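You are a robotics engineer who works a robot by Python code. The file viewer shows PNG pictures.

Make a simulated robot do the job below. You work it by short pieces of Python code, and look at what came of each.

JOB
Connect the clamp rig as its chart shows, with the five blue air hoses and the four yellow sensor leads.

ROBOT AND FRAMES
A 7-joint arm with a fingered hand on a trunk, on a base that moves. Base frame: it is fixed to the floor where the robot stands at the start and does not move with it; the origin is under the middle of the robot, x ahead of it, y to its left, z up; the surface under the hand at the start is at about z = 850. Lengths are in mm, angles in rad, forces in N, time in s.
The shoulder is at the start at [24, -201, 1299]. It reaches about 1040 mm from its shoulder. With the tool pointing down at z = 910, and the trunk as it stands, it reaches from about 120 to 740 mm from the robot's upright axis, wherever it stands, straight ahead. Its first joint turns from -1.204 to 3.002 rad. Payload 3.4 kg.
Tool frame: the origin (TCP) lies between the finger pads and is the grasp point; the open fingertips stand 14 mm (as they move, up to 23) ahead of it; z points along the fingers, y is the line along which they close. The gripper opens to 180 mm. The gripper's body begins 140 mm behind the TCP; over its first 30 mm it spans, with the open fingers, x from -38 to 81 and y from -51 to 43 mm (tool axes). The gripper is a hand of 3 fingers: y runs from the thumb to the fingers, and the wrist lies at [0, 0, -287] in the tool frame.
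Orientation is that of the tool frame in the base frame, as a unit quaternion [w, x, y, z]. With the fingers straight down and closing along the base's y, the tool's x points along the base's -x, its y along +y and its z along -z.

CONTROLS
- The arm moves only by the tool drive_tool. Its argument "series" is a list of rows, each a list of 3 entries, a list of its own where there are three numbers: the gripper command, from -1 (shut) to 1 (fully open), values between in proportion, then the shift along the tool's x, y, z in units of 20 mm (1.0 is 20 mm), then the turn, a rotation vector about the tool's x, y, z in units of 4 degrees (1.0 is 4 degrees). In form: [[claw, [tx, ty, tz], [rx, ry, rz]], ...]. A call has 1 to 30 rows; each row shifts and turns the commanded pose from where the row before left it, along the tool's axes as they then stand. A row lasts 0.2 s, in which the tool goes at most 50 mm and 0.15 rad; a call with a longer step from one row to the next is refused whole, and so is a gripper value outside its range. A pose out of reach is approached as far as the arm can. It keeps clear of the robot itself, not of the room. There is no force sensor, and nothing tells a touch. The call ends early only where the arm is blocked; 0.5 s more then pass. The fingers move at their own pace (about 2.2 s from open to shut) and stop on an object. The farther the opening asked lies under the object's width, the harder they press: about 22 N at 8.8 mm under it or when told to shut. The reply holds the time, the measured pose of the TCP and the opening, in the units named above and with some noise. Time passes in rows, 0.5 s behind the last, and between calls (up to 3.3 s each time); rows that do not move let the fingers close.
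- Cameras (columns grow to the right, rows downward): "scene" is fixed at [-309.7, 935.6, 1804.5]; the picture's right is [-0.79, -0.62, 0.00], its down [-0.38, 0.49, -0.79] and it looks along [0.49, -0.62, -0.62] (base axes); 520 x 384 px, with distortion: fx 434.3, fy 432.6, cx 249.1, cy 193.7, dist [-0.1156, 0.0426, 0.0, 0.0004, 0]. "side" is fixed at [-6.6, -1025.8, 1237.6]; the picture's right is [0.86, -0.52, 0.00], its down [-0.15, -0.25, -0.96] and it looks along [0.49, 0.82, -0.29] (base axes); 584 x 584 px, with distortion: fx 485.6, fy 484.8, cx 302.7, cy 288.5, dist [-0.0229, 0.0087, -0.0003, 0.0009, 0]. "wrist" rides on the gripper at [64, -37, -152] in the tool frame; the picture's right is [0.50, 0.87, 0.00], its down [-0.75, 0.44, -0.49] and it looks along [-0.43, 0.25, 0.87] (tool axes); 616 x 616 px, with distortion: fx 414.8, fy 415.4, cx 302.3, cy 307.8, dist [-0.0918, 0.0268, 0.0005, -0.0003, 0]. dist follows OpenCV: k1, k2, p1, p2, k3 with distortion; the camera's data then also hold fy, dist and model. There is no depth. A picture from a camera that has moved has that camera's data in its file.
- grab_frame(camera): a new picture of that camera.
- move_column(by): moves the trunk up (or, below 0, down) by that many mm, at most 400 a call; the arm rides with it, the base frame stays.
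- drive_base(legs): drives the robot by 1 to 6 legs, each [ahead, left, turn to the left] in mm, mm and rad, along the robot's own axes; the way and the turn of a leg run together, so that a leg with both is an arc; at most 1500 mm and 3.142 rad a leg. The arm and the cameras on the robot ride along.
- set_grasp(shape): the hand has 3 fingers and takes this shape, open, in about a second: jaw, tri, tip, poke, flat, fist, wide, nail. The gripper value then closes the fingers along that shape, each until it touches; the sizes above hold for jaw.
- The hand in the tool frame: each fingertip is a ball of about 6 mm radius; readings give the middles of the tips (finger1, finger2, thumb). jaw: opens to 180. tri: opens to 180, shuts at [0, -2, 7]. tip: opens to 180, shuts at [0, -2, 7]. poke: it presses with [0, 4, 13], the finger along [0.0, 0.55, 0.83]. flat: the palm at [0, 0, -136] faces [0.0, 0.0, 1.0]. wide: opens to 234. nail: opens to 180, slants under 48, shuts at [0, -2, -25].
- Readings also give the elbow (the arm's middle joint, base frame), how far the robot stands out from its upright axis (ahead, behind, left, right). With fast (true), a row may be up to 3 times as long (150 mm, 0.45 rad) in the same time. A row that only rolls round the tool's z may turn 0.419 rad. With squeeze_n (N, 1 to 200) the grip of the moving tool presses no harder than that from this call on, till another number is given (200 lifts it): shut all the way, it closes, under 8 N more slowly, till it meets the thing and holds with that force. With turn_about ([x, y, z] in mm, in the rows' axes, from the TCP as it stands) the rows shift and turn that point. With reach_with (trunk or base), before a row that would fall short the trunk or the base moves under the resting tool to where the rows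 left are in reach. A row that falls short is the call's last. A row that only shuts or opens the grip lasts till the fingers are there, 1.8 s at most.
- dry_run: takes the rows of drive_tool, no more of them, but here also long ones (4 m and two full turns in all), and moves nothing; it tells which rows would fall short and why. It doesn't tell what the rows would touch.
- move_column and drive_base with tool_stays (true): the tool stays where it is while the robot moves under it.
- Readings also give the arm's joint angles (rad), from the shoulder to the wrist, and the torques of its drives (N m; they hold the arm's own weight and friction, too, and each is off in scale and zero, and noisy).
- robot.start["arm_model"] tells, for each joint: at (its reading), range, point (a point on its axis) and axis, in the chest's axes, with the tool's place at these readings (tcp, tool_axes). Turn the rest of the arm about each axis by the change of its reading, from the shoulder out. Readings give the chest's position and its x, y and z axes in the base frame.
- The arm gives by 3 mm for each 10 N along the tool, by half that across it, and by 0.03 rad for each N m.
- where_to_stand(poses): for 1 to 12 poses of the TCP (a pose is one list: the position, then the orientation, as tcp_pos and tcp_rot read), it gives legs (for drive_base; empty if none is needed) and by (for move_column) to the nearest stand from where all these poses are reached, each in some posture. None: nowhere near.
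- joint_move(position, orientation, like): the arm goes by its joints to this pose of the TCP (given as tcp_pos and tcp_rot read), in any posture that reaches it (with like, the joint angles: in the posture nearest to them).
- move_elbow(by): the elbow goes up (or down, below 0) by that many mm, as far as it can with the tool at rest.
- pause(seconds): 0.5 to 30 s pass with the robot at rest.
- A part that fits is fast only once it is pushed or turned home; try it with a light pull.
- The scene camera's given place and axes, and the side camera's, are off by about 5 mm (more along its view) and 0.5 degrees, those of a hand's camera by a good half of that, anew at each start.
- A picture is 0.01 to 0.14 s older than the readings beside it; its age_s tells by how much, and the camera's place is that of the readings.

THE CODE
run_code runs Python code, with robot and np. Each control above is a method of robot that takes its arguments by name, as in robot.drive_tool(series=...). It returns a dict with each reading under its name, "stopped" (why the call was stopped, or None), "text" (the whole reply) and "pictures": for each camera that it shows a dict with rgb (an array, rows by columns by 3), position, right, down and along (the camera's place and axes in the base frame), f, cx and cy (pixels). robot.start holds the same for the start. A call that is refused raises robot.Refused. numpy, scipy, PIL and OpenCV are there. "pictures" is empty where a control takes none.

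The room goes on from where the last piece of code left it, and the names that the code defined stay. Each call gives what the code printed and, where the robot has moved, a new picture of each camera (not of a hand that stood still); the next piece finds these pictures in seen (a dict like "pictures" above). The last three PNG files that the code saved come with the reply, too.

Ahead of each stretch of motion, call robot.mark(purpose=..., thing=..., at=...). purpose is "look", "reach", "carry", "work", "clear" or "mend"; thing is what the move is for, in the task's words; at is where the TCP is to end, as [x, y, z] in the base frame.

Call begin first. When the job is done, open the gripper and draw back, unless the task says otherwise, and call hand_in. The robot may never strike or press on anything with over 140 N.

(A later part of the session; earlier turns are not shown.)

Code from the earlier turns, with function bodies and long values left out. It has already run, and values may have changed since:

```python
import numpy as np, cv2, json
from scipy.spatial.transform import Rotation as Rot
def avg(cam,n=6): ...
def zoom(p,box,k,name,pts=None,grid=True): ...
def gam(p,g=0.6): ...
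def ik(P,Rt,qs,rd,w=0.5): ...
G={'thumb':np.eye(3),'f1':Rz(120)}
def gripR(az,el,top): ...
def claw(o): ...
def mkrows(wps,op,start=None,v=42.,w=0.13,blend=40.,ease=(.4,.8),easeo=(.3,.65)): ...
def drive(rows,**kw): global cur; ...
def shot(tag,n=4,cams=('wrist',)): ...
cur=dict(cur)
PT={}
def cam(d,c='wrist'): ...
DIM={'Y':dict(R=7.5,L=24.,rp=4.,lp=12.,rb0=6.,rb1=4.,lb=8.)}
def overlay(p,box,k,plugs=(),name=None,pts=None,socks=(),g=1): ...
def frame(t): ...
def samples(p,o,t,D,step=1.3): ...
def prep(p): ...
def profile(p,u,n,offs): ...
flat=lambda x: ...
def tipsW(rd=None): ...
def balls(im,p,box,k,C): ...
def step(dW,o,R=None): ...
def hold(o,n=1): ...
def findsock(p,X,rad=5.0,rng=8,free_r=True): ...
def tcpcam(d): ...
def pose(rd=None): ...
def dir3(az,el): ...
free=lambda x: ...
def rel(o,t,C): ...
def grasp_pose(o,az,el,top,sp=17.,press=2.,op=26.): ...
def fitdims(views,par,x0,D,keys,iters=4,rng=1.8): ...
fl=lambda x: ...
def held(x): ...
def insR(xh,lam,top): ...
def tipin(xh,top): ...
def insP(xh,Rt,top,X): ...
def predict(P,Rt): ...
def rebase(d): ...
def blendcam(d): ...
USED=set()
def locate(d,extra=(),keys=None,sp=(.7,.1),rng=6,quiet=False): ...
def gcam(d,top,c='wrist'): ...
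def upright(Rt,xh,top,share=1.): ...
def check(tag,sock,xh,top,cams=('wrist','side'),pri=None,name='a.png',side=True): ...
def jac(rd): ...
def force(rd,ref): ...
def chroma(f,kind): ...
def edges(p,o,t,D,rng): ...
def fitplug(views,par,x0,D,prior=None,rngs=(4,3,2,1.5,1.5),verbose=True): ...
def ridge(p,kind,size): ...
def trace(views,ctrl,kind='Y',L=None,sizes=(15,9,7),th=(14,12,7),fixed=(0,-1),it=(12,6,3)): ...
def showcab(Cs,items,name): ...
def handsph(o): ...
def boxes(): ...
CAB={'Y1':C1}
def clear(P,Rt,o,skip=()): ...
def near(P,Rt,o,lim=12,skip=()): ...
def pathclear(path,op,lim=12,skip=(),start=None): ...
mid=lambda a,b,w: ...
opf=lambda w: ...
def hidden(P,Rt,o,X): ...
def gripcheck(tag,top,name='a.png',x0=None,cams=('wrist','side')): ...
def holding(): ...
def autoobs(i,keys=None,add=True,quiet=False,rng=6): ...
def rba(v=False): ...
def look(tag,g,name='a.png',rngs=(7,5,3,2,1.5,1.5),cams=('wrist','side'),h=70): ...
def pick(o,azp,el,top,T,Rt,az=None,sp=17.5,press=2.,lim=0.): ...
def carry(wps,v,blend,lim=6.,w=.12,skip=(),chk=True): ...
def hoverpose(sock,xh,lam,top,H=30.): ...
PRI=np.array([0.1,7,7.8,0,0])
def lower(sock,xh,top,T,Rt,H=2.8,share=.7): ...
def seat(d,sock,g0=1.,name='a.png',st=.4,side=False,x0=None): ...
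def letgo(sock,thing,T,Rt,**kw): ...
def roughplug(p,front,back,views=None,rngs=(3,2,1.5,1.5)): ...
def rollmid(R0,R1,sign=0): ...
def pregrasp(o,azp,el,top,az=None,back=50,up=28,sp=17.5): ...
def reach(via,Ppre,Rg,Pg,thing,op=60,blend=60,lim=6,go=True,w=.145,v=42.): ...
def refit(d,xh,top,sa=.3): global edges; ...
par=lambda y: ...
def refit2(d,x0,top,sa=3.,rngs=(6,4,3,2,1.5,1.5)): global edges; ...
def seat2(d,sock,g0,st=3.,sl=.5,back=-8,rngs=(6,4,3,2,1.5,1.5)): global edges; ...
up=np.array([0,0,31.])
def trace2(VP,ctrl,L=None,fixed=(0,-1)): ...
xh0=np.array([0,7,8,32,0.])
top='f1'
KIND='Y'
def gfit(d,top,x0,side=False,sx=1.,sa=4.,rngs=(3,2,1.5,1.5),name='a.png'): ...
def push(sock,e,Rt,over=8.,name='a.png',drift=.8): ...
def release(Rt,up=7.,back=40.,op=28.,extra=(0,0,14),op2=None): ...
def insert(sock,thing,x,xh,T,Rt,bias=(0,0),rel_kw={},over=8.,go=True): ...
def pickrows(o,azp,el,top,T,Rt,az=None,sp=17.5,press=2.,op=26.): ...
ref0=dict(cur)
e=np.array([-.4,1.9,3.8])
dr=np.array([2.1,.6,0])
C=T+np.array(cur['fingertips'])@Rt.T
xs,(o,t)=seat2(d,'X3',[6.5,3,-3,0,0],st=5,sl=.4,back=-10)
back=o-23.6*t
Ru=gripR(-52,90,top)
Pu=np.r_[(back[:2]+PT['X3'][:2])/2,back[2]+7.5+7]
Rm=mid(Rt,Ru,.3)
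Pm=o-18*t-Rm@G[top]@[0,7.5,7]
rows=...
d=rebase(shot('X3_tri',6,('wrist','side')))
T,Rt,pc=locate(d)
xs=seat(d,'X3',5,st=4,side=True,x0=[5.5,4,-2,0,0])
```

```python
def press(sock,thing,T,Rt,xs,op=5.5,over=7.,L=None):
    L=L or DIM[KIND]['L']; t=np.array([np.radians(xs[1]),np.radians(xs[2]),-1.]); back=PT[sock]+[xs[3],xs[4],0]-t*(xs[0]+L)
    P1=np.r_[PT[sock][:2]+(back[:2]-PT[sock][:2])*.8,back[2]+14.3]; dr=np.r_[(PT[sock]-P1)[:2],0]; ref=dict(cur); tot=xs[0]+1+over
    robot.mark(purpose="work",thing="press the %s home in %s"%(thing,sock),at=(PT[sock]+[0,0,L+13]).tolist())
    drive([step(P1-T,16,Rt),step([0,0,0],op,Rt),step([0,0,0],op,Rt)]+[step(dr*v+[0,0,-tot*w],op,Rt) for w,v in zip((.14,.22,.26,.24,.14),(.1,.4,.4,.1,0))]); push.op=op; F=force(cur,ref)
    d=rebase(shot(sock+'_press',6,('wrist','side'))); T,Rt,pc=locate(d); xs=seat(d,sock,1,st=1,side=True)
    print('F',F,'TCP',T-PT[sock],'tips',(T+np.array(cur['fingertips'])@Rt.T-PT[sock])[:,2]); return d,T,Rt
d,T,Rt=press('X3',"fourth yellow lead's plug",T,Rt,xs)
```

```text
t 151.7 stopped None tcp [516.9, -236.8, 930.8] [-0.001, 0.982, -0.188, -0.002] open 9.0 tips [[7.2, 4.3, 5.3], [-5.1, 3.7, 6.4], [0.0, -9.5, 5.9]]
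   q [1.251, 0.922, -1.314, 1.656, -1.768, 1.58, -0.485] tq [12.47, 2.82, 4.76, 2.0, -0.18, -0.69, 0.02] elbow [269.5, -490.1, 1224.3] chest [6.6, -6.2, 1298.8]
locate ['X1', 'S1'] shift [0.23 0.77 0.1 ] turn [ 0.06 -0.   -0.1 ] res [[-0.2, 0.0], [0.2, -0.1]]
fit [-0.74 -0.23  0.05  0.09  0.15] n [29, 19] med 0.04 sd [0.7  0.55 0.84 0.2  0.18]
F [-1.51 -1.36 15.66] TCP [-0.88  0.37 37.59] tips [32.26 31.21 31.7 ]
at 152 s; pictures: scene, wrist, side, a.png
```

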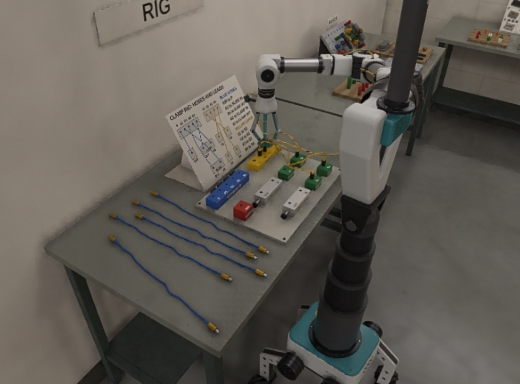

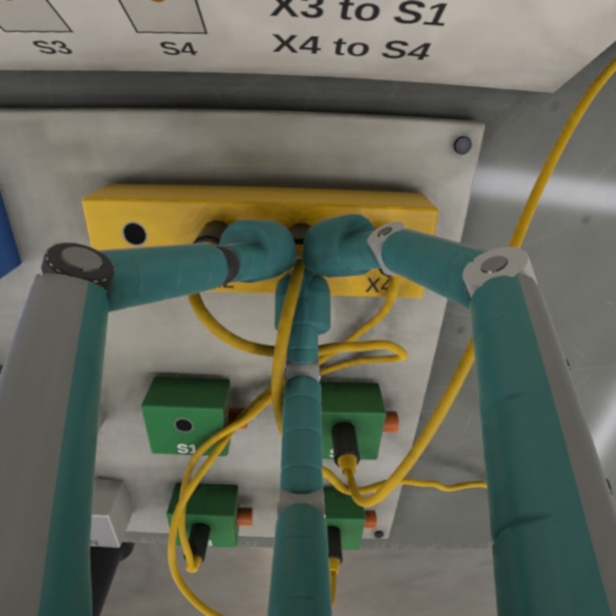

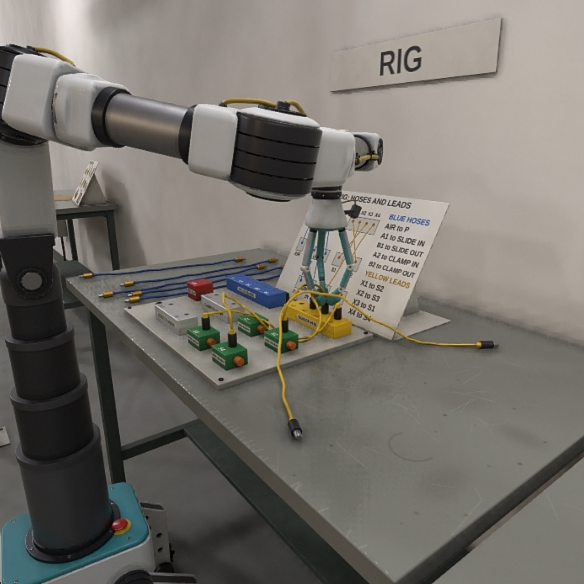

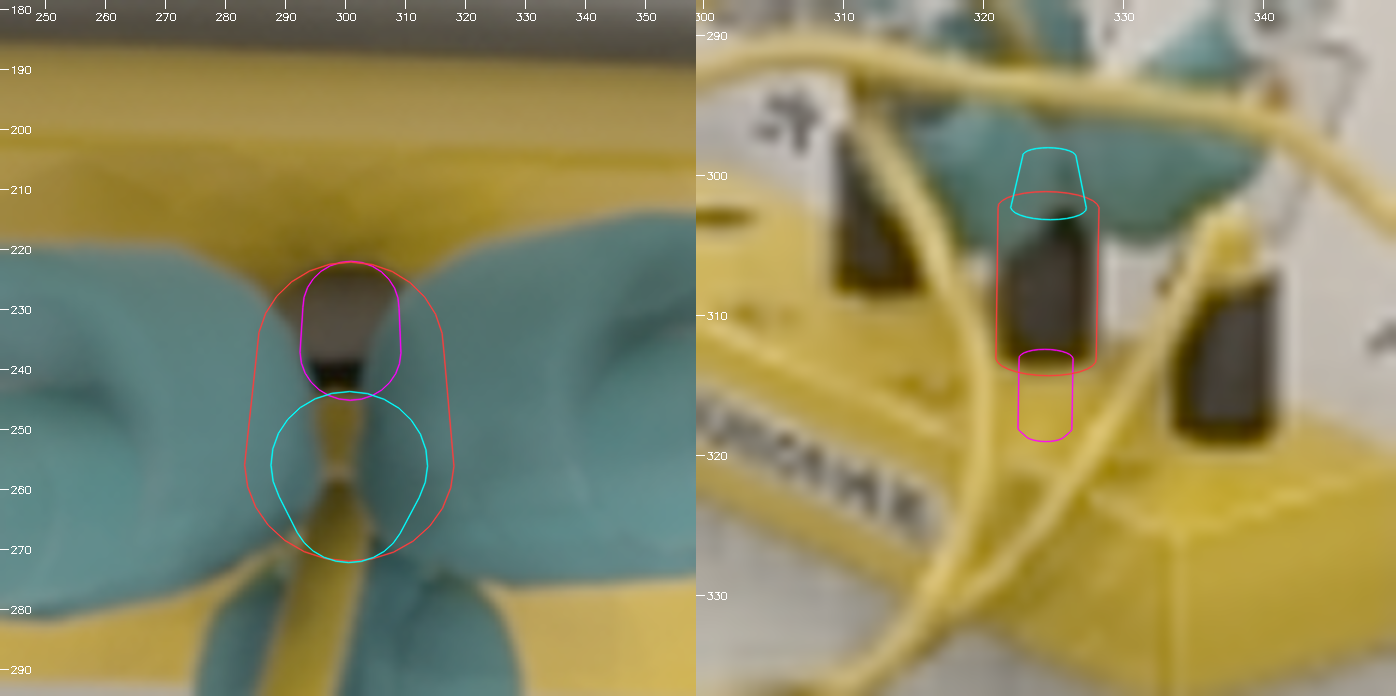

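```python
def rise(sock,thing,T,Rt,to=(0,-8,62),op=34):
    to=np.array(to,float); robot.mark(purpose="clear",thing="%s in %s"%(thing,sock),at=(T+to+[0,0,7]).tolist())
    drive([step([0,0,4],push.op,Rt),step([0,0,4],20,Rt),step([0,0,6],26,Rt),step(to*[.1,.1,.25],28,Rt),step(to*[.5,.5,.4],op,Rt),step(to*[.4,.4,.25],op,Rt)]); USED.add(sock)
    d=rebase(shot(sock+'_left',6,('wrist','side','scene'))); T,Rt,pc=locate(d)
    print('gap by side',fitplug([cam(d,'side')],lambda y:(PT[sock]+[0,0,y[0]],np.array([0,0,-1.])),[0],DIM[KIND],rngs=(2,1.5),verbose=False),fitplug.n); return d,T,Rt
d,T,Rt=rise('X3',"fourth yellow lead's plug",T,Rt,to=(4,-22,95))
ps=cam(d,'side'); pn=cam(d,'scene'); pw=d['pc']
zoom(gam(ps,.8),(200,250,420,470),5,'a.png'); zoom(gam(pn,.7),(235,95,345,185),10,'b.png')
```

```text
t 154.2 stopped None tcp [521.9, -258.6, 1021.9] [0.0, 0.982, -0.188, -0.003] open 33.2 tips [[19.7, 10.3, 7.3], [-19.9, 11.2, 8.3], [-0.2, -22.5, 6.5]]
   q [1.375, 0.956, -1.248, 1.655, -1.679, 1.737, -0.522] tq [19.09, 2.41, 9.77, 2.0, 0.58, -0.14, 0.07] elbow [269.7, -497.8, 1260.0] chest [7.7, -6.9, 1299.4]
locate ['X1', 'S1'] shift [ 0.29 -0.62 -0.08] turn [ 0.03  0.08 -0.05] res [[-0.1, -0.0], [0.2, -0.0]]
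gap by side [0.25] [27]
at 154 s; pictures: scene, wrist, side, a.png, b.png
```

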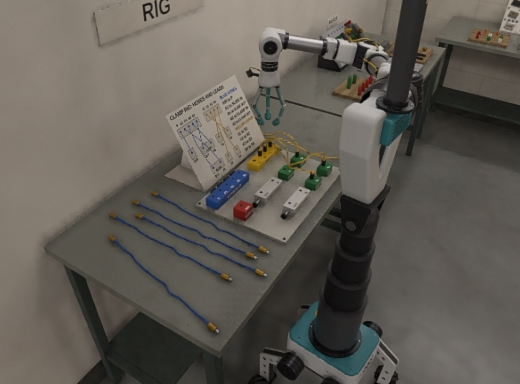

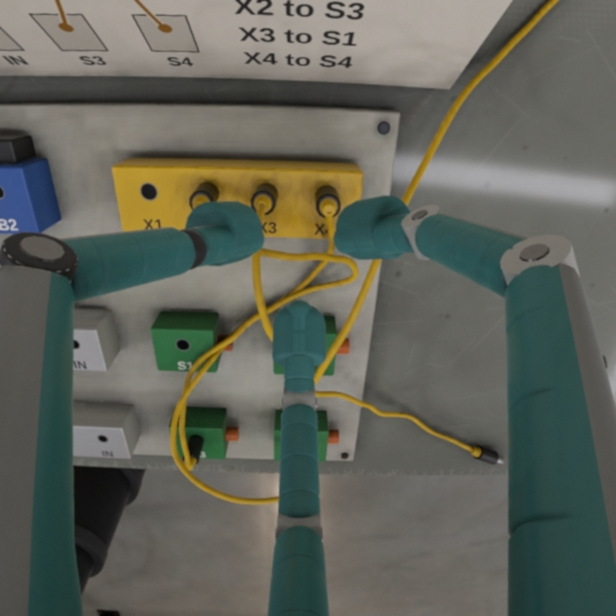

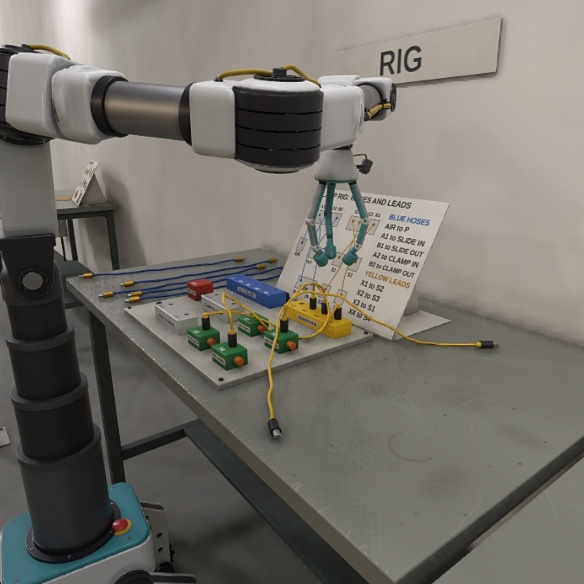

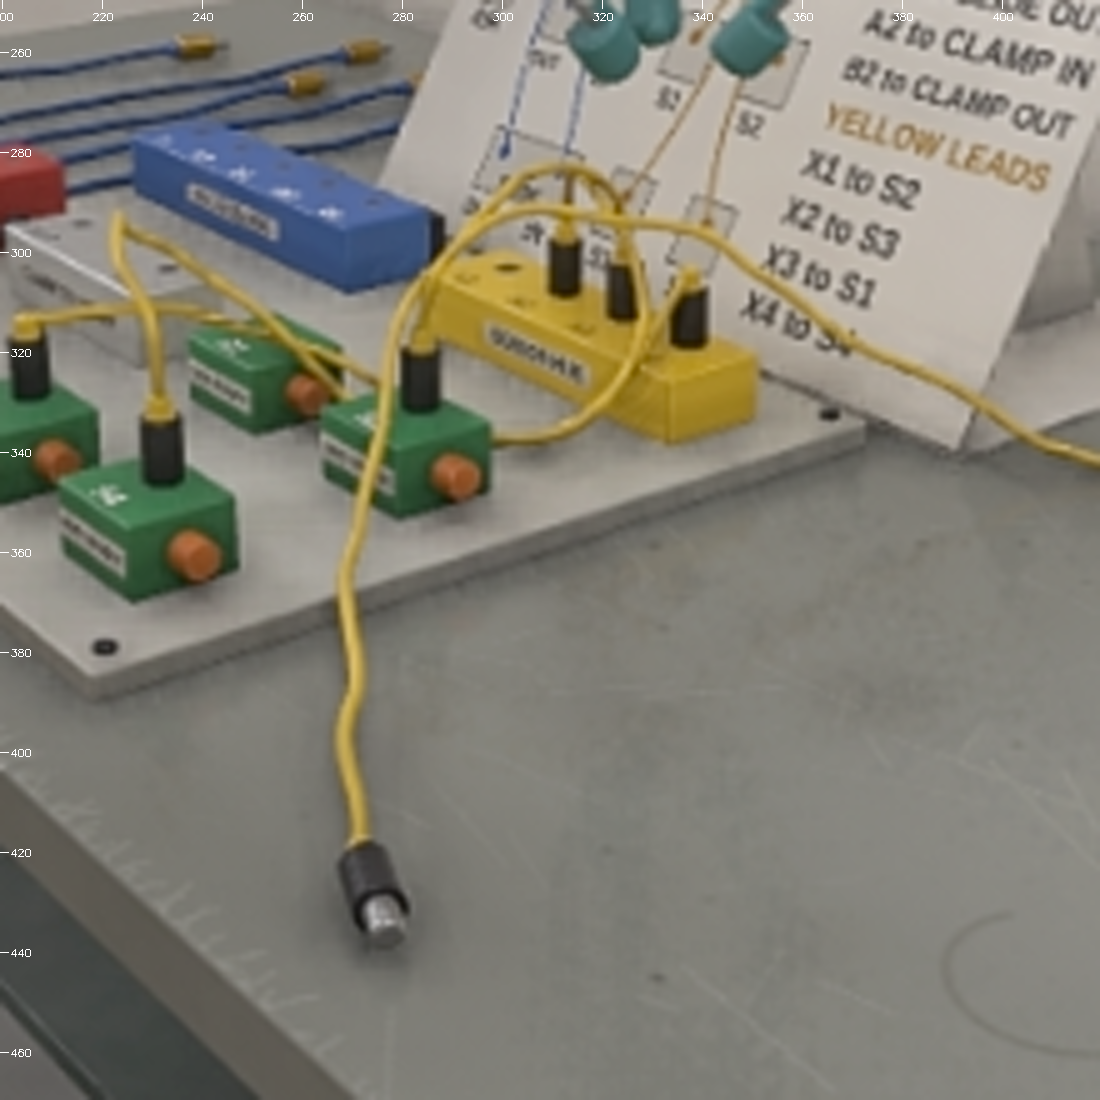

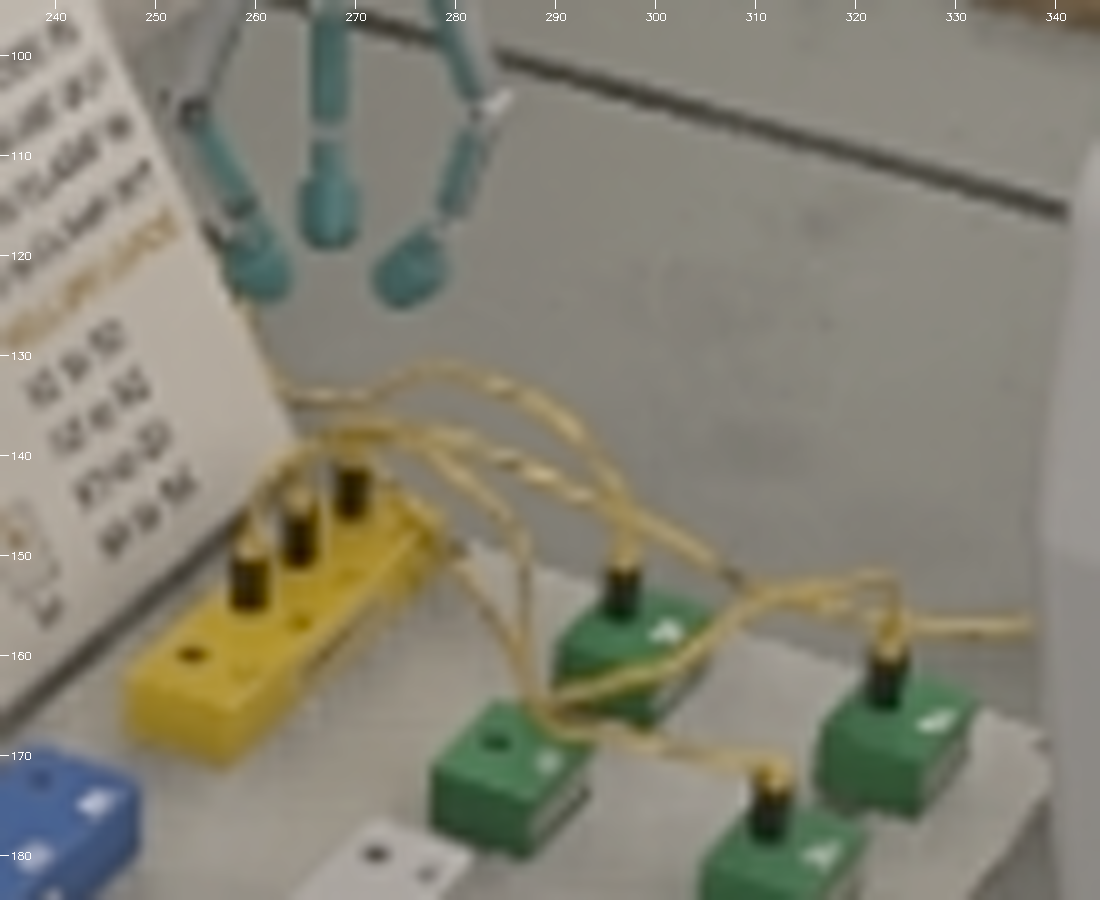

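```python
xn=roughplug(pw,(495,459),(477,452),views=[pw,ps]); o,t=fl(xn); azp=xn[2]%360; print(o,azp)
C4=trace2([(ps,[(322,289),(312,283),(302,287),(290,301),(280,313),(275,337),(269,362),(270,385),(269,398)]),(pn,[(267,139),(275,138),(285,141),(297,146),(309,153),(320,156),(335,157)]),(pw,[(256,255),(258,295),(268,330),(325,395),(350,398),(380,413),(410,417),(440,437)])],
  [PT['X3']+up,[495,-237,962],[440,-255,955],[395,-290,930],[365,-345,890],[335,-400,856],[300,-455,853],o-31.6*t],L=423)
C2=trace2([(ps,[(313,283),(322,288),(328,305),(326,322),(318,333),(300,337),(270,323),(250,316),(235,312),(220,312)]),(pn,[(261,142),(268,138),(277,139),(284,144),(287,152),(287,162),(290,167),(300,169)]),(pw,[(265,255),(330,258),(356,270),(335,284),(290,299),(240,330),(205,370),(185,410),(183,445)])],
  [PT['X2']+up,[500,-205,960],[480,-255,950],[470,-300,900],[440,-275,870],[395,-215,890],[335,-186,912],PT['S3']+up],L=423)
CAB['Y4']=C4; CAB['Y2']=C2; showcab([C4,C2],[(ps,(200,260,360,430),4),(pw,(150,180,520,500),2)],'a.png'); print(C4[::10].round(),C2[::10].round())
Ppre,Rg,Pg=pregrasp(o,azp,33,top); print(near(Pg,Rg,26,25,skip=('table',)),near(Ppre,Rg,60,25))
q_,e_=ik(Pg,Rg,[1.5,1.1,-2.0,1.5,-1.5,1.5,0],cur); print(q_,e_)
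for lam in (20,35,50,65):
    Ri=insR(xh0,lam,top); P_=insP(xh0,Ri,top,PT['S1']-[0,0,14]); print(lam,near(P_,Ri,20,20,skip=('S1',)),ik(P_,Ri,[1.5,1,-1.5,1.7,-1.5,1.7,-2.3],cur))
```

```text
fit [ 253.08 -518.14 -107.05] n [62] med 0.16 sd [0.42 0.37 1.35]
fit [ 252.85 -518.16 -106.76] n [62, 38] med 0.17 sd [0.35 0.35 1.17]
[ 252.85 -518.16  858.3 ] 253.2354574887192
length 424.0 cost 45
length 427.0 cost 62
[[ 518. -237.  924.]
 [ 501. -237.  954.]
 [ 472. -244.  963.]
 [ 438. -257.  957.]
 [ 408. -273.  944.]
 [ 383. -291.  927.]
 [ 362. -312.  907.]
 [ 343. -336.  889.]
 [ 325. -365.  877.]
 [ 307. -395.  867.]
 [ 290. -426.  860.]
 [ 274. -458.  857.]] [[ 513. -197.  924.]
 [ 506. -212.  952.]
 [ 502. -244.  954.]
 [ 495. -278.  938.]
 [ 481. -302.  913.]
 [ 461. -305.  887.]
 [ 441. -285.  873.]
 [ 421. -253.  872.]
 [ 401. -225.  885.]
 [ 376. -204.  899.]
 [ 344. -190.  910.]
 [ 309. -187.  918.]]
{'~Y4': (12.8, 'f2d'), '~Y1': (14.1, 'wrist')} {}
[ 1.46  1.07 -2.2   1.98 -2.17  1.91  0.88] 0.0017485980912861885
20 {'~Y1': (9.3, 'f2d'), '~Y2': (11.1, 'f2d')} (array([ 1.36,  0.67, -1.67,  1.51, -1.46,  1.82, -1.57]), np.float64(0.0008956456993112896))
35 {'~Y1': (12.6, 'f2d'), '~Y2': (14.0, 'f2d')} (array([ 1.38,  0.61, -1.69,  1.56, -1.54,  1.86, -1.72]), np.float64(0.0008183400146953747))
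50 {'~Y1': (14.7, 'thd'), '~Y2': (17.2, 'f2d')} (array([ 1.4 ,  0.57, -1.71,  1.63, -1.62,  1.89, -1.87]), np.float64(0.000755803220876432))
65 {'~Y1': (10.9, 'thd'), '~Y2': (15.5, 'thd'), 'cl': (19.1, 'f1m')} (array([ 1.42,  0.54, -1.74,  1.72, -1.71,  1.9 , -2.01]), np.float64(0.0007066011845968805))
at 154 s; pictures: a.png
```

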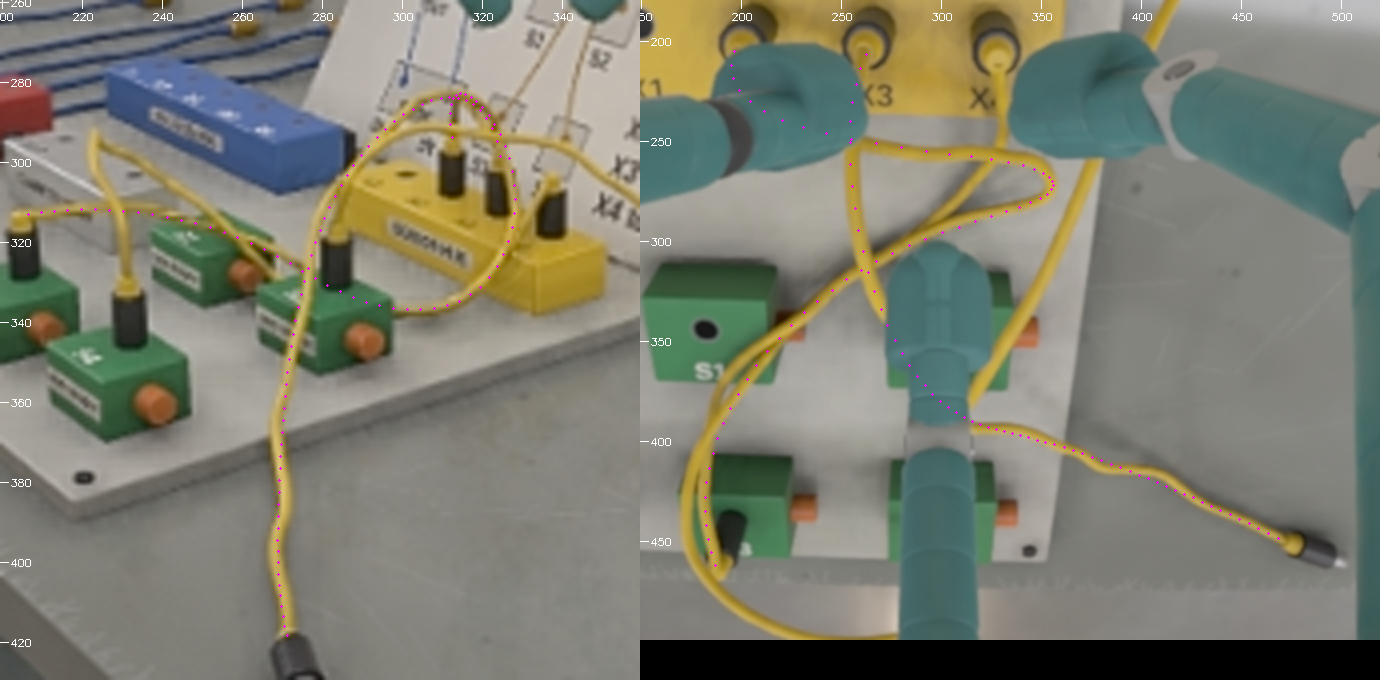

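```python
Ppre,Rg,Pg=pregrasp(o,azp,34,top,az=azp-3); T,Rt=pose()
via=[(np.array([410,-370,1035.]),mid(Rt,Rg,.4)),(np.array([300,-440,980.]),mid(Rt,Rg,.88))]
ok=reach(via,Ppre,Rg,Pg,"near plug of the fourth yellow lead")
if ok: d,T,Rt,o,azp=look('Y4n_pre',[o[0],o[1],azp])
```

```text
12 rows {}
at the plug {'~Y4': (12.2, 'f2d')}
t 157.3 stopped None tcp [272.9, -460.7, 919.7] [0.441, 0.676, -0.568, 0.163] open 59.0 tips [[30.9, 18.0, 6.5], [-31.7, 17.8, 8.2], [0.3, -36.4, 5.8]]
   q [1.58, 1.005, -2.185, 2.035, -1.984, 2.004, 0.949] tq [14.99, 0.8, 7.2, 2.59, 0.4, 0.54, 0.15] elbow [253.3, -509.4, 1281.6] chest [7.9, -6.4, 1300.3]
fit [ 252.91 -517.8   252.77] n [125] med 0.13 sd [0.14 0.13 0.43]
at 157 s; pictures: scene, wrist, side, a.png
```

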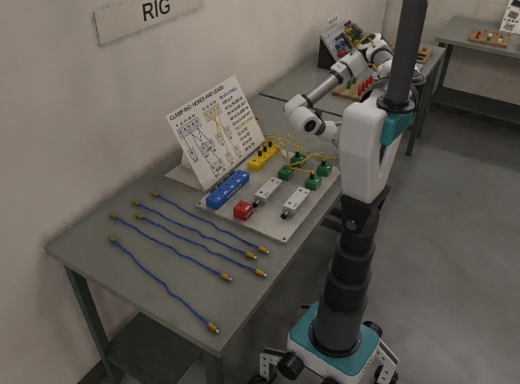

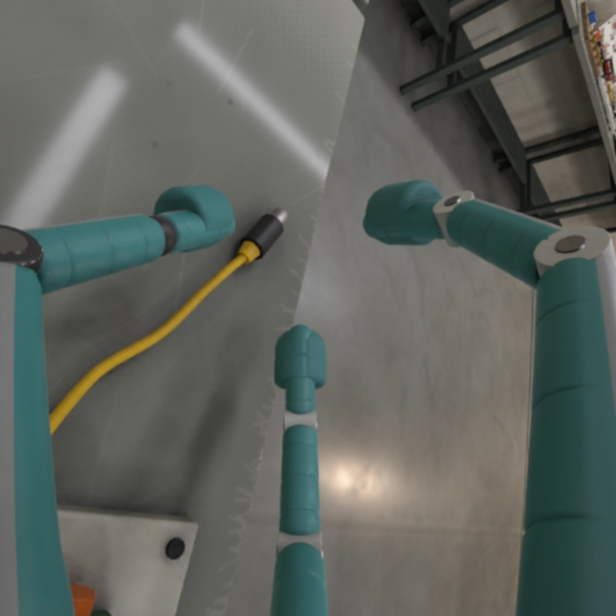

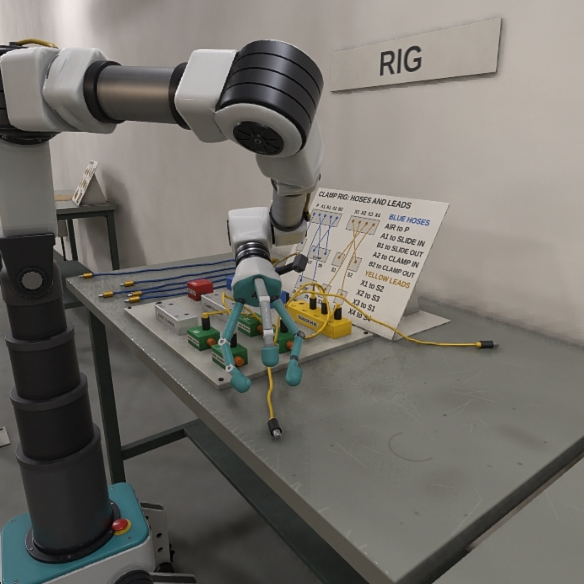

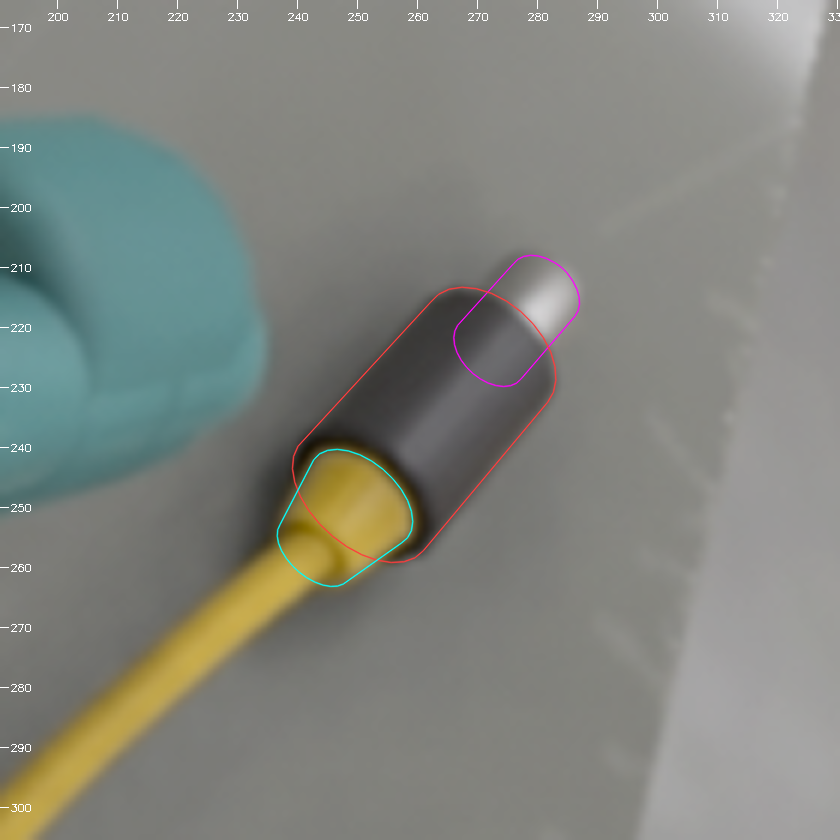

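```python
r_=pick(o,azp,33.5,top,T,Rt,az=azp-2)
if r_:
    Pg,Rg=r_; d=rebase(shot('Y4n_closed',4,('wrist','side'))); xh=gfit(d,top,[0,6,7.5,32,0],rngs=(5,3,2,1.5,1.5),side=True); print(cur['opening'])
```

```text
grasp [ 258.67 -499.46  866.49] {'~Y4': (11.4, 'f2d', 4)}
t 160.6 stopped None tcp [258.6, -499.6, 868.7] [0.443, 0.679, -0.563, 0.164] open 16.7 tips [[4.4, 2.9, 4.1], [-10.2, 7.2, 6.2], [-0.3, -13.3, 6.3]]
   q [1.546, 1.037, -2.285, 1.974, -2.082, 1.885, 0.916] tq [14.41, 0.51, 6.21, 2.96, 0.41, 0.37, 0.08] elbow [241.6, -521.9, 1265.1] chest [7.0, -5.5, 1295.4]
tips [870.76 860.88 859.39] [[  0.31  -5.26   4.1 ]
 [ 11.34   5.23   6.2 ]
 [-11.37   6.91   6.3 ]]
fit [-0.65  5.61  7.56 31.18 -1.87] n [72, 13] med 0.15 sd [0.25 0.2  0.72 0.94 0.46]
   s -14.4 side -0.6 up 11.1 dist 11.1
   s -18.4 side -11.9 up 1.5 dist 12.0
   s -18.4 side 10.7 up -0.9 dist 10.8
tip [-1.59 -9.4  32.35]
16.7
at 161 s; pictures: scene, wrist, side, a.png
```

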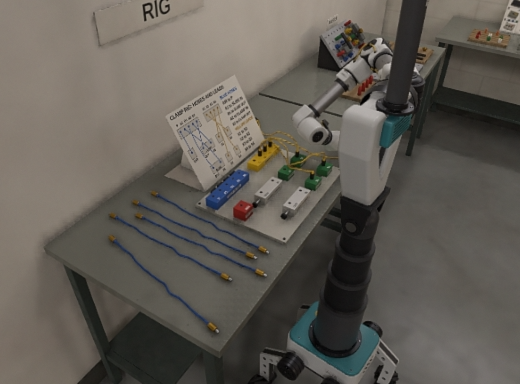

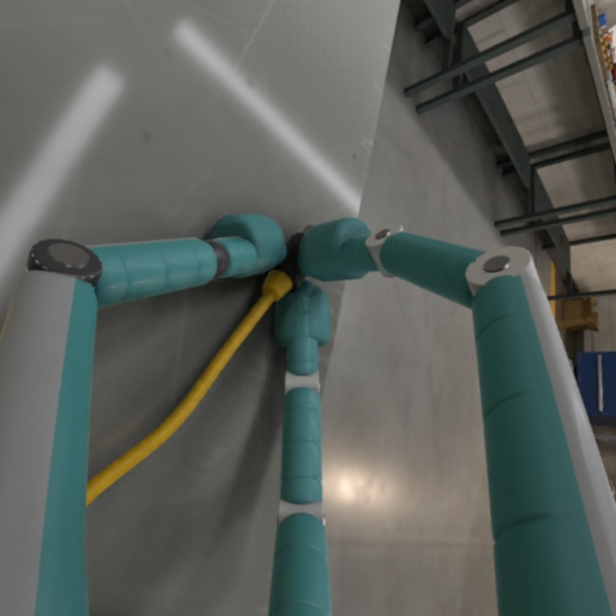

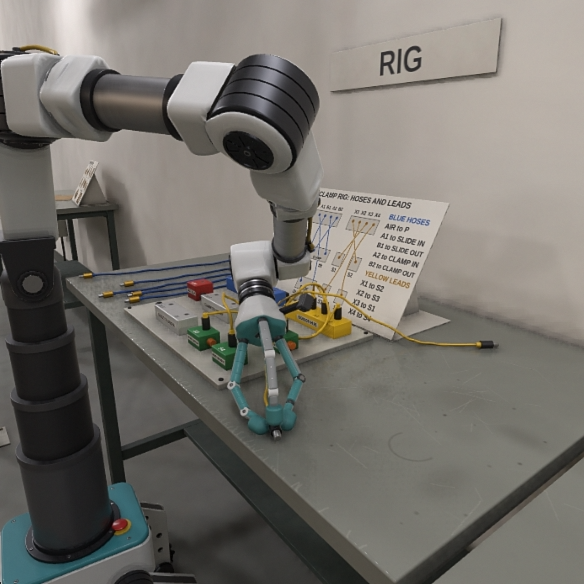

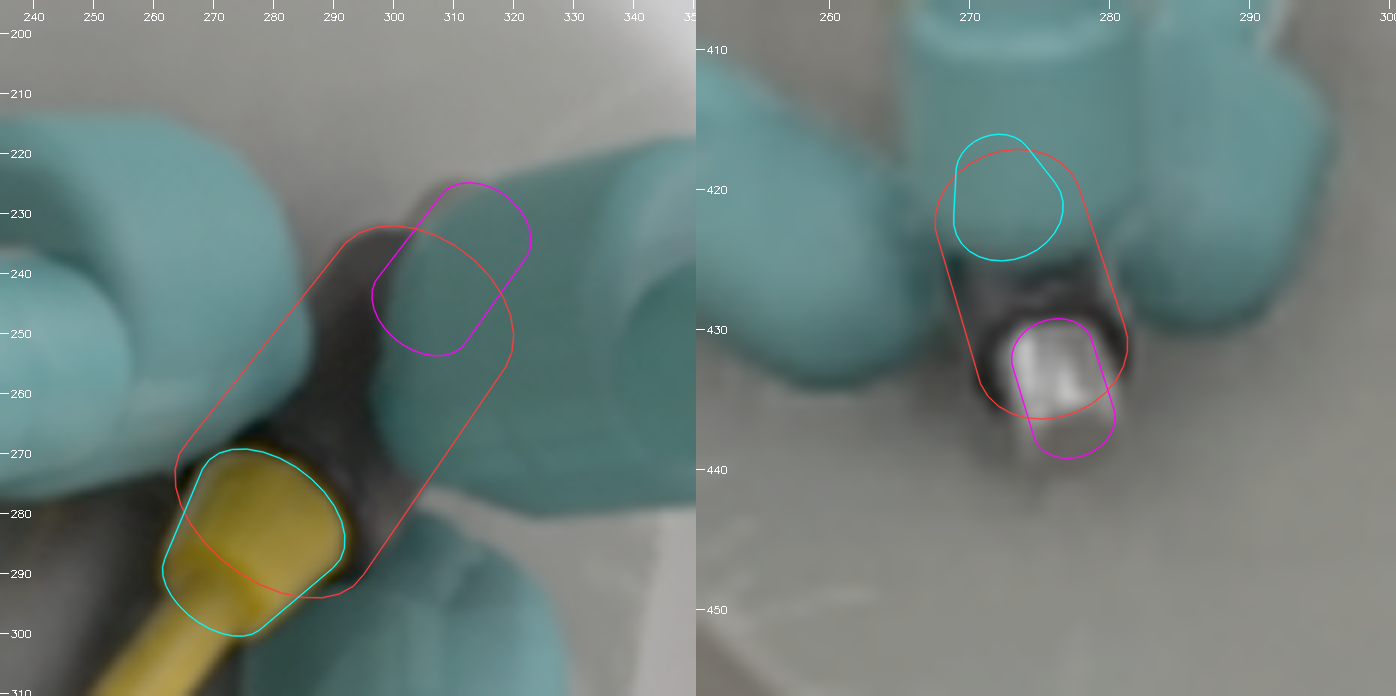

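```python
OP=13
def carry(wps,v,blend,lim=6.,w=.12,skip=(),chk=True,go=True,**kw):
    rows=mkrows(wps,OP,v=v,w=w,blend=blend,ease=(.25,.55,.8)); cl=pathclear(mkrows.path,13,25,skip=('table',)+tuple(skip)); print(len(rows),'rows',cl)
    rr=rows if len(rows)<=29 else mkrows(wps,OP,v=np.array(v)*2,w=w*2,blend=blend,ease=(.25,.55,.8))
    dr=robot.dry_run(series=rr[:29]+[step([0,0,-48],OP,wps[-1][1])])['text']
    if not go or 'every row is in reach' not in dr or any(v_[0]<lim and v_[2]>1 for k,v_ in cl.items() if k[0]!='~'): print('NOT RUN',dr); return False
    if chk:
        drive(rows[:3]); pk=avg('wrist',1)[0]; c_=chroma(pk['rgb'][283:293,270:284].astype(float),KIND).mean(); print('held',round(holding(),1),round(c_))
        if c_<25 or holding()<18: print('LOST'); return False
        rows=rows[3:]
    r=drive(rows+hold(OP,1),**kw); return not r['stopped']
def lower(sock,xh,top,T,Rt,H=2.8,share=.7,roll=0):
    R2=Rot.from_euler('z',roll,degrees=True).as_matrix()@upright(Rt,xh,top,share); P2=insP(xh,R2,top,PT[sock]+[0,0,H]); print('at depth',near(P2-[0,0,H+14],R2,13,14))
    return drive(mkrows([(P2,R2)],OP,start=(T,Rt),v=12,ease=(.6,),easeo=(.3,.7))+hold(OP,1))
OP=9.8; xh=np.array([-.2,6.,7.6,29,-1.]); lam=42
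Ph,Ri=hoverpose('S1',xh,lam,top,H=28); T,Rt=pose()
wps=[(T+[3,4,30],Rt),(np.array([325,-460,965.]),gripR(272,68,top)),(np.array([405,-370,1025.]),gripR(320,102,top)),(np.array([410,-255,1030.]),gripR(372,115,top)),(Ph+[2,-4,28],Ri),(Ph,Ri)]
robot.mark(purpose="carry",thing="near plug of the fourth yellow lead to S1",at=Ph.tolist())
ok=carry(wps,v=[22,42,42,42,36,16],blend=[20,60,60,50,20],lim=10,w=.135)
if ok:
    d,T,Rt,x=check('S1_hover','S1',xh,top,pri=PRI); print(cur['opening'])
```

```text
at depth {'S1': (-0.7, 'f1d'), '~Y1': (13.3, 'f2d'), '~Y2': (13.9, 'f2d')}
29 rows {'~Y4': (8.6, 'f2d', 0)}
t 161.8 stopped None tcp [267.2, -494.7, 900.2] [0.424, 0.697, -0.556, 0.159] open 17.0 tips [[4.1, 2.7, 4.1], [-11.0, 7.0, 5.9], [-0.3, -13.3, 6.3]]
   q [1.637, 1.098, -2.264, 2.056, -2.072, 1.923, 0.846] tq [14.6, -0.47, 7.02, 2.89, 0.53, 0.7, 0.1] elbow [223.4, -530.7, 1286.3] chest [7.1, -5.6, 1295.4]
held 23.0 76
t 167.5 stopped None tcp [391.3, -176.5, 950.4] [0.034, 0.783, 0.569, -0.248] open 14.9 tips [[4.1, 2.7, 4.1], [-10.2, 9.1, 6.8], [0.5, -12.7, 6.5]]
   q [1.749, 0.567, -2.049, 1.703, -1.33, 1.651, -1.768] tq [21.72, -0.56, 9.05, 0.58, 0.73, 0.18, 0.01] elbow [358.7, -385.4, 1330.6] chest [9.9, -4.2, 1292.6]
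locate ['S1'] shift [ 0.56  0.13 -0.24] turn [0.   0.04 0.01] res [[0.0, -0.0]]
fit [ 0.29  6.14  7.84 27.53 -4.17] n [67] med 0.26 sd [0.24 0.25 0.67 1.27 0.53]
tip g [-1.82 -7.23 33.48] tip - S1 [-2.22 -0.7  25.45] axis [-3.24  1.44]
14.9
at 168 s; pictures: scene, wrist, side, a.png
```

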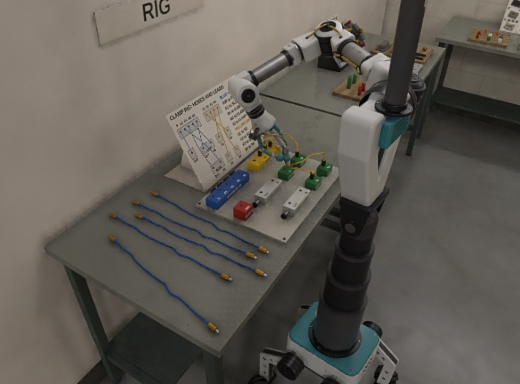

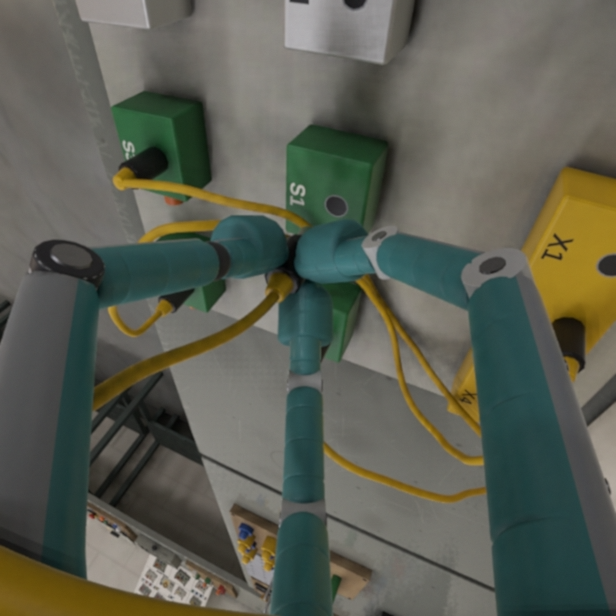

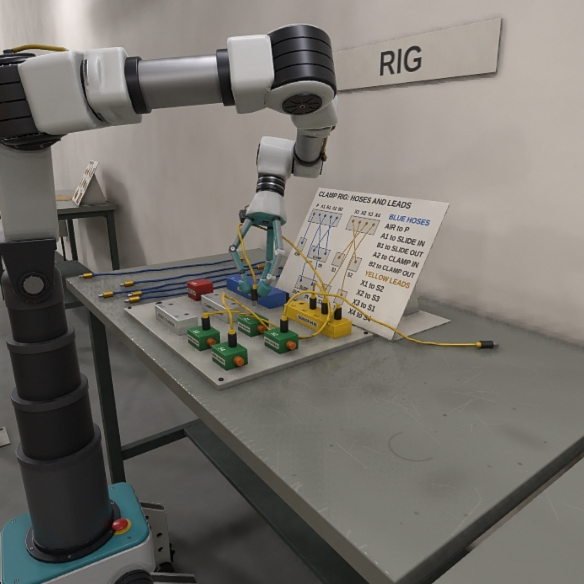

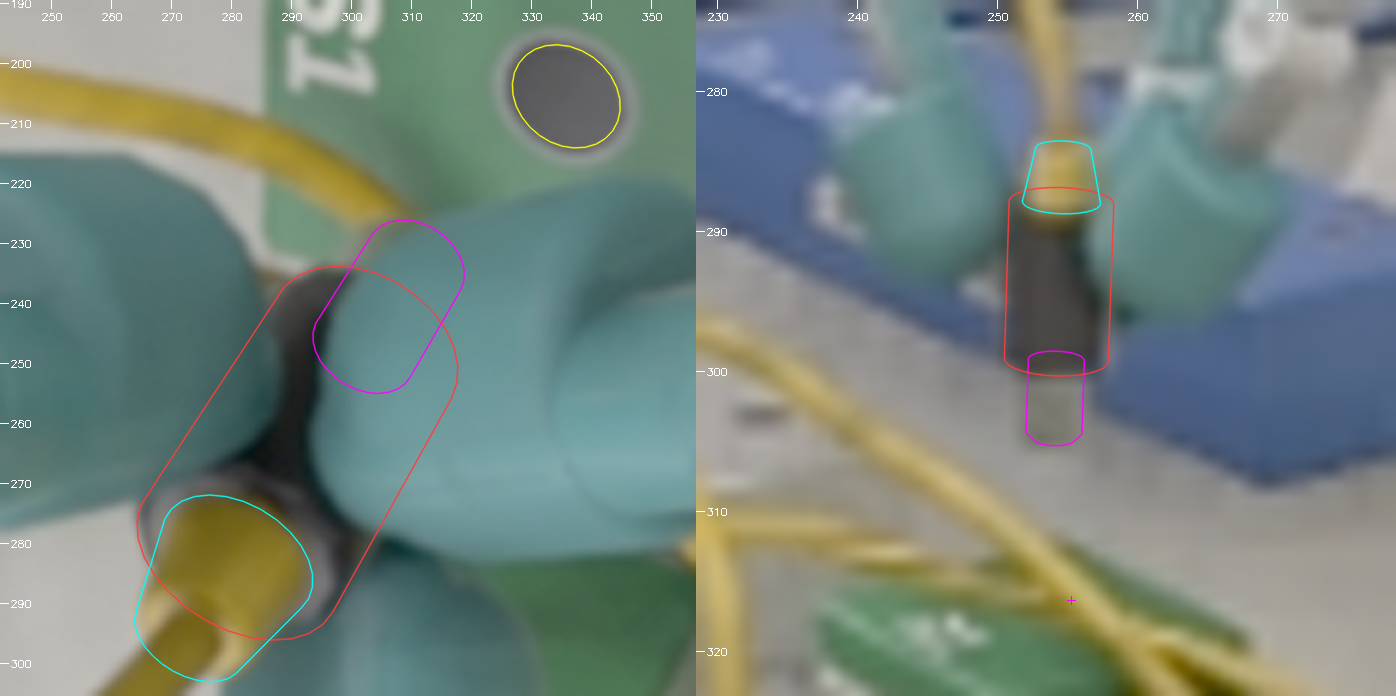

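```python
d2=shot('S1_hover_b',6,('side','scene')); ps=cam(d2,'side'); pn=cam(d2,'scene')
zoom(gam(ps,.8),(210,180,370,350),7,'a.png'); zoom(gam(pn,.7),(225,85,335,185),11,'b.png')
```

```text
at 168 s; pictures: a.png, b.png
```

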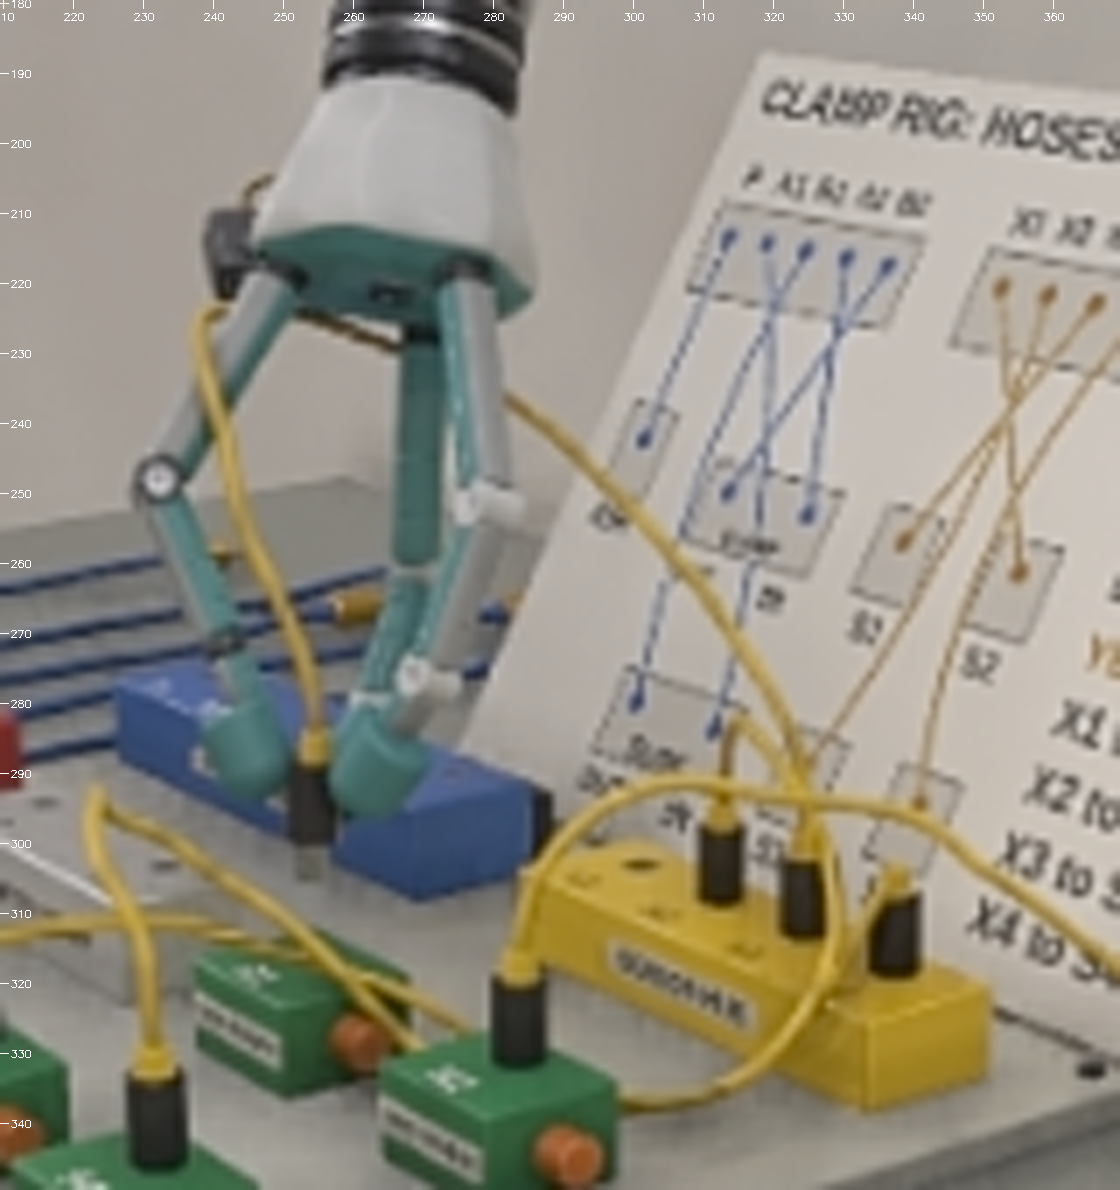

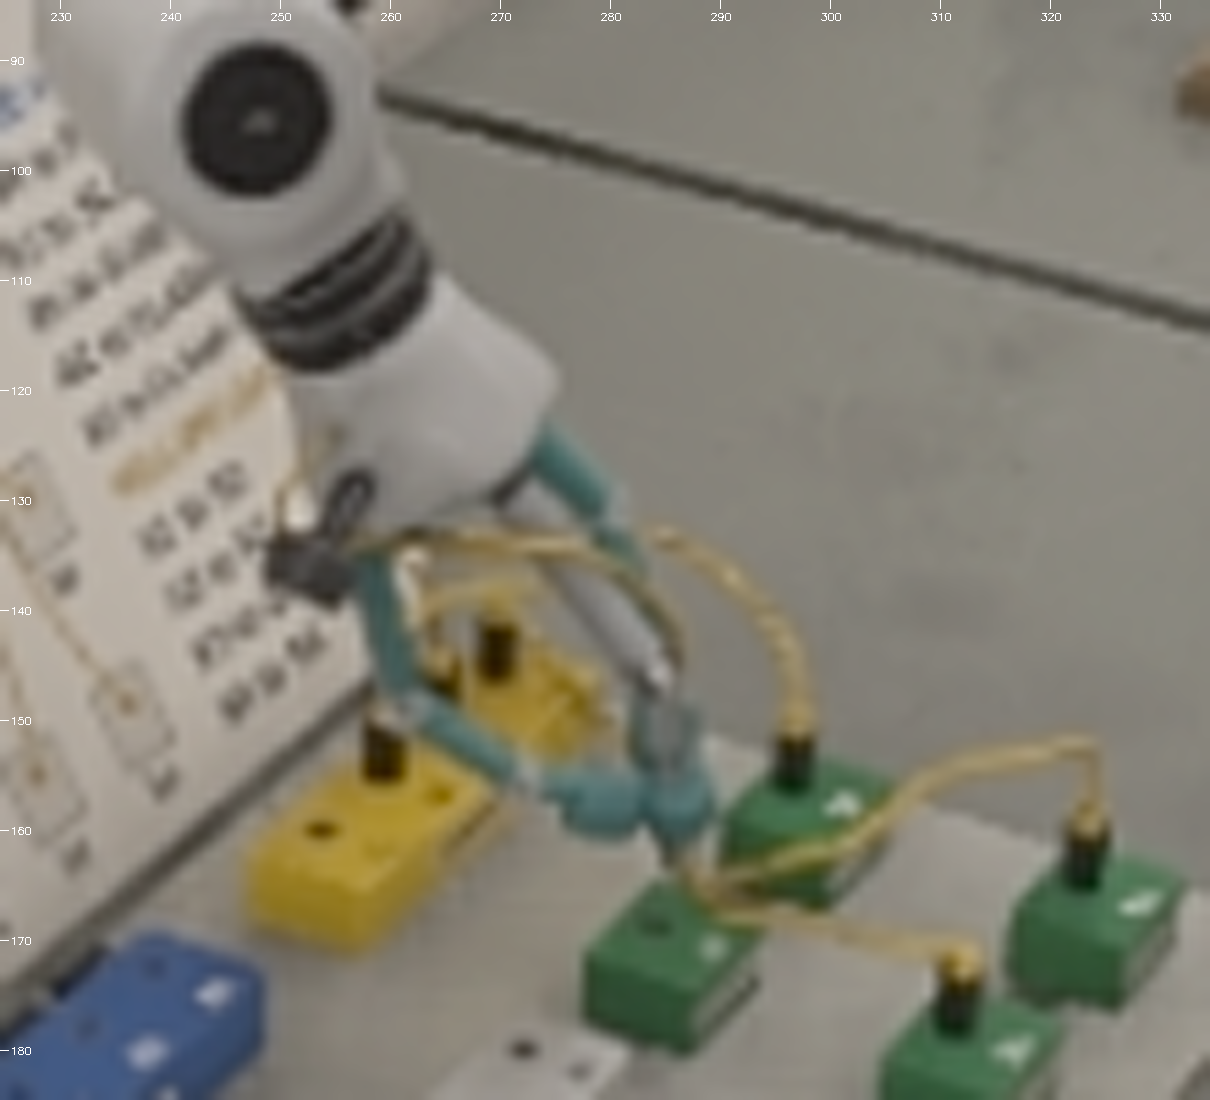

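```python
xh=x.copy(); robot.mark(purpose="carry",thing="near plug of the fourth yellow lead to S1",at=insP(xh,Rt,top,PT['S1']+[0,0,2.8]).tolist())
lower('S1',xh,top,T,Rt,share=.8,H=3.2); d,T,Rt,x=check('S1_near','S1',xh,top,pri=PRI); print(cur['opening'])
```

```text
at depth {'S1': (1.0, 'f1d')}
t 169.1 stopped None tcp [393.1, -173.6, 930.0] [0.056, 0.789, 0.564, -0.237] open 13.1 tips [[5.1, 3.1, 4.3], [-10.2, 9.1, 6.8], [0.2, -11.8, 6.9]]
   q [1.703, 0.541, -2.065, 1.702, -1.398, 1.609, -1.716] tq [22.4, 0.49, 8.99, 0.96, 0.73, 0.29, 0.09] elbow [368.6, -374.7, 1329.4] chest [8.0, -4.8, 1302.4]
locate ['X1', 'CIN'] shift [ 0.3  -0.64  0.45] turn [-0.02 -0.05  0.14] res [[-0.1, 0.1], [0.1, -0.0]]
fit [ 0.21  5.58  7.91 28.65 -4.11] n [65] med 0.24 sd [0.24 0.23 0.67 1.11 0.53]
tip g [-1.87 -8.29 33.3 ] tip - S1 [1.24 1.76 4.25] axis [0.31 0.67]
13.1
at 169 s; pictures: scene, wrist, side, a.png
```

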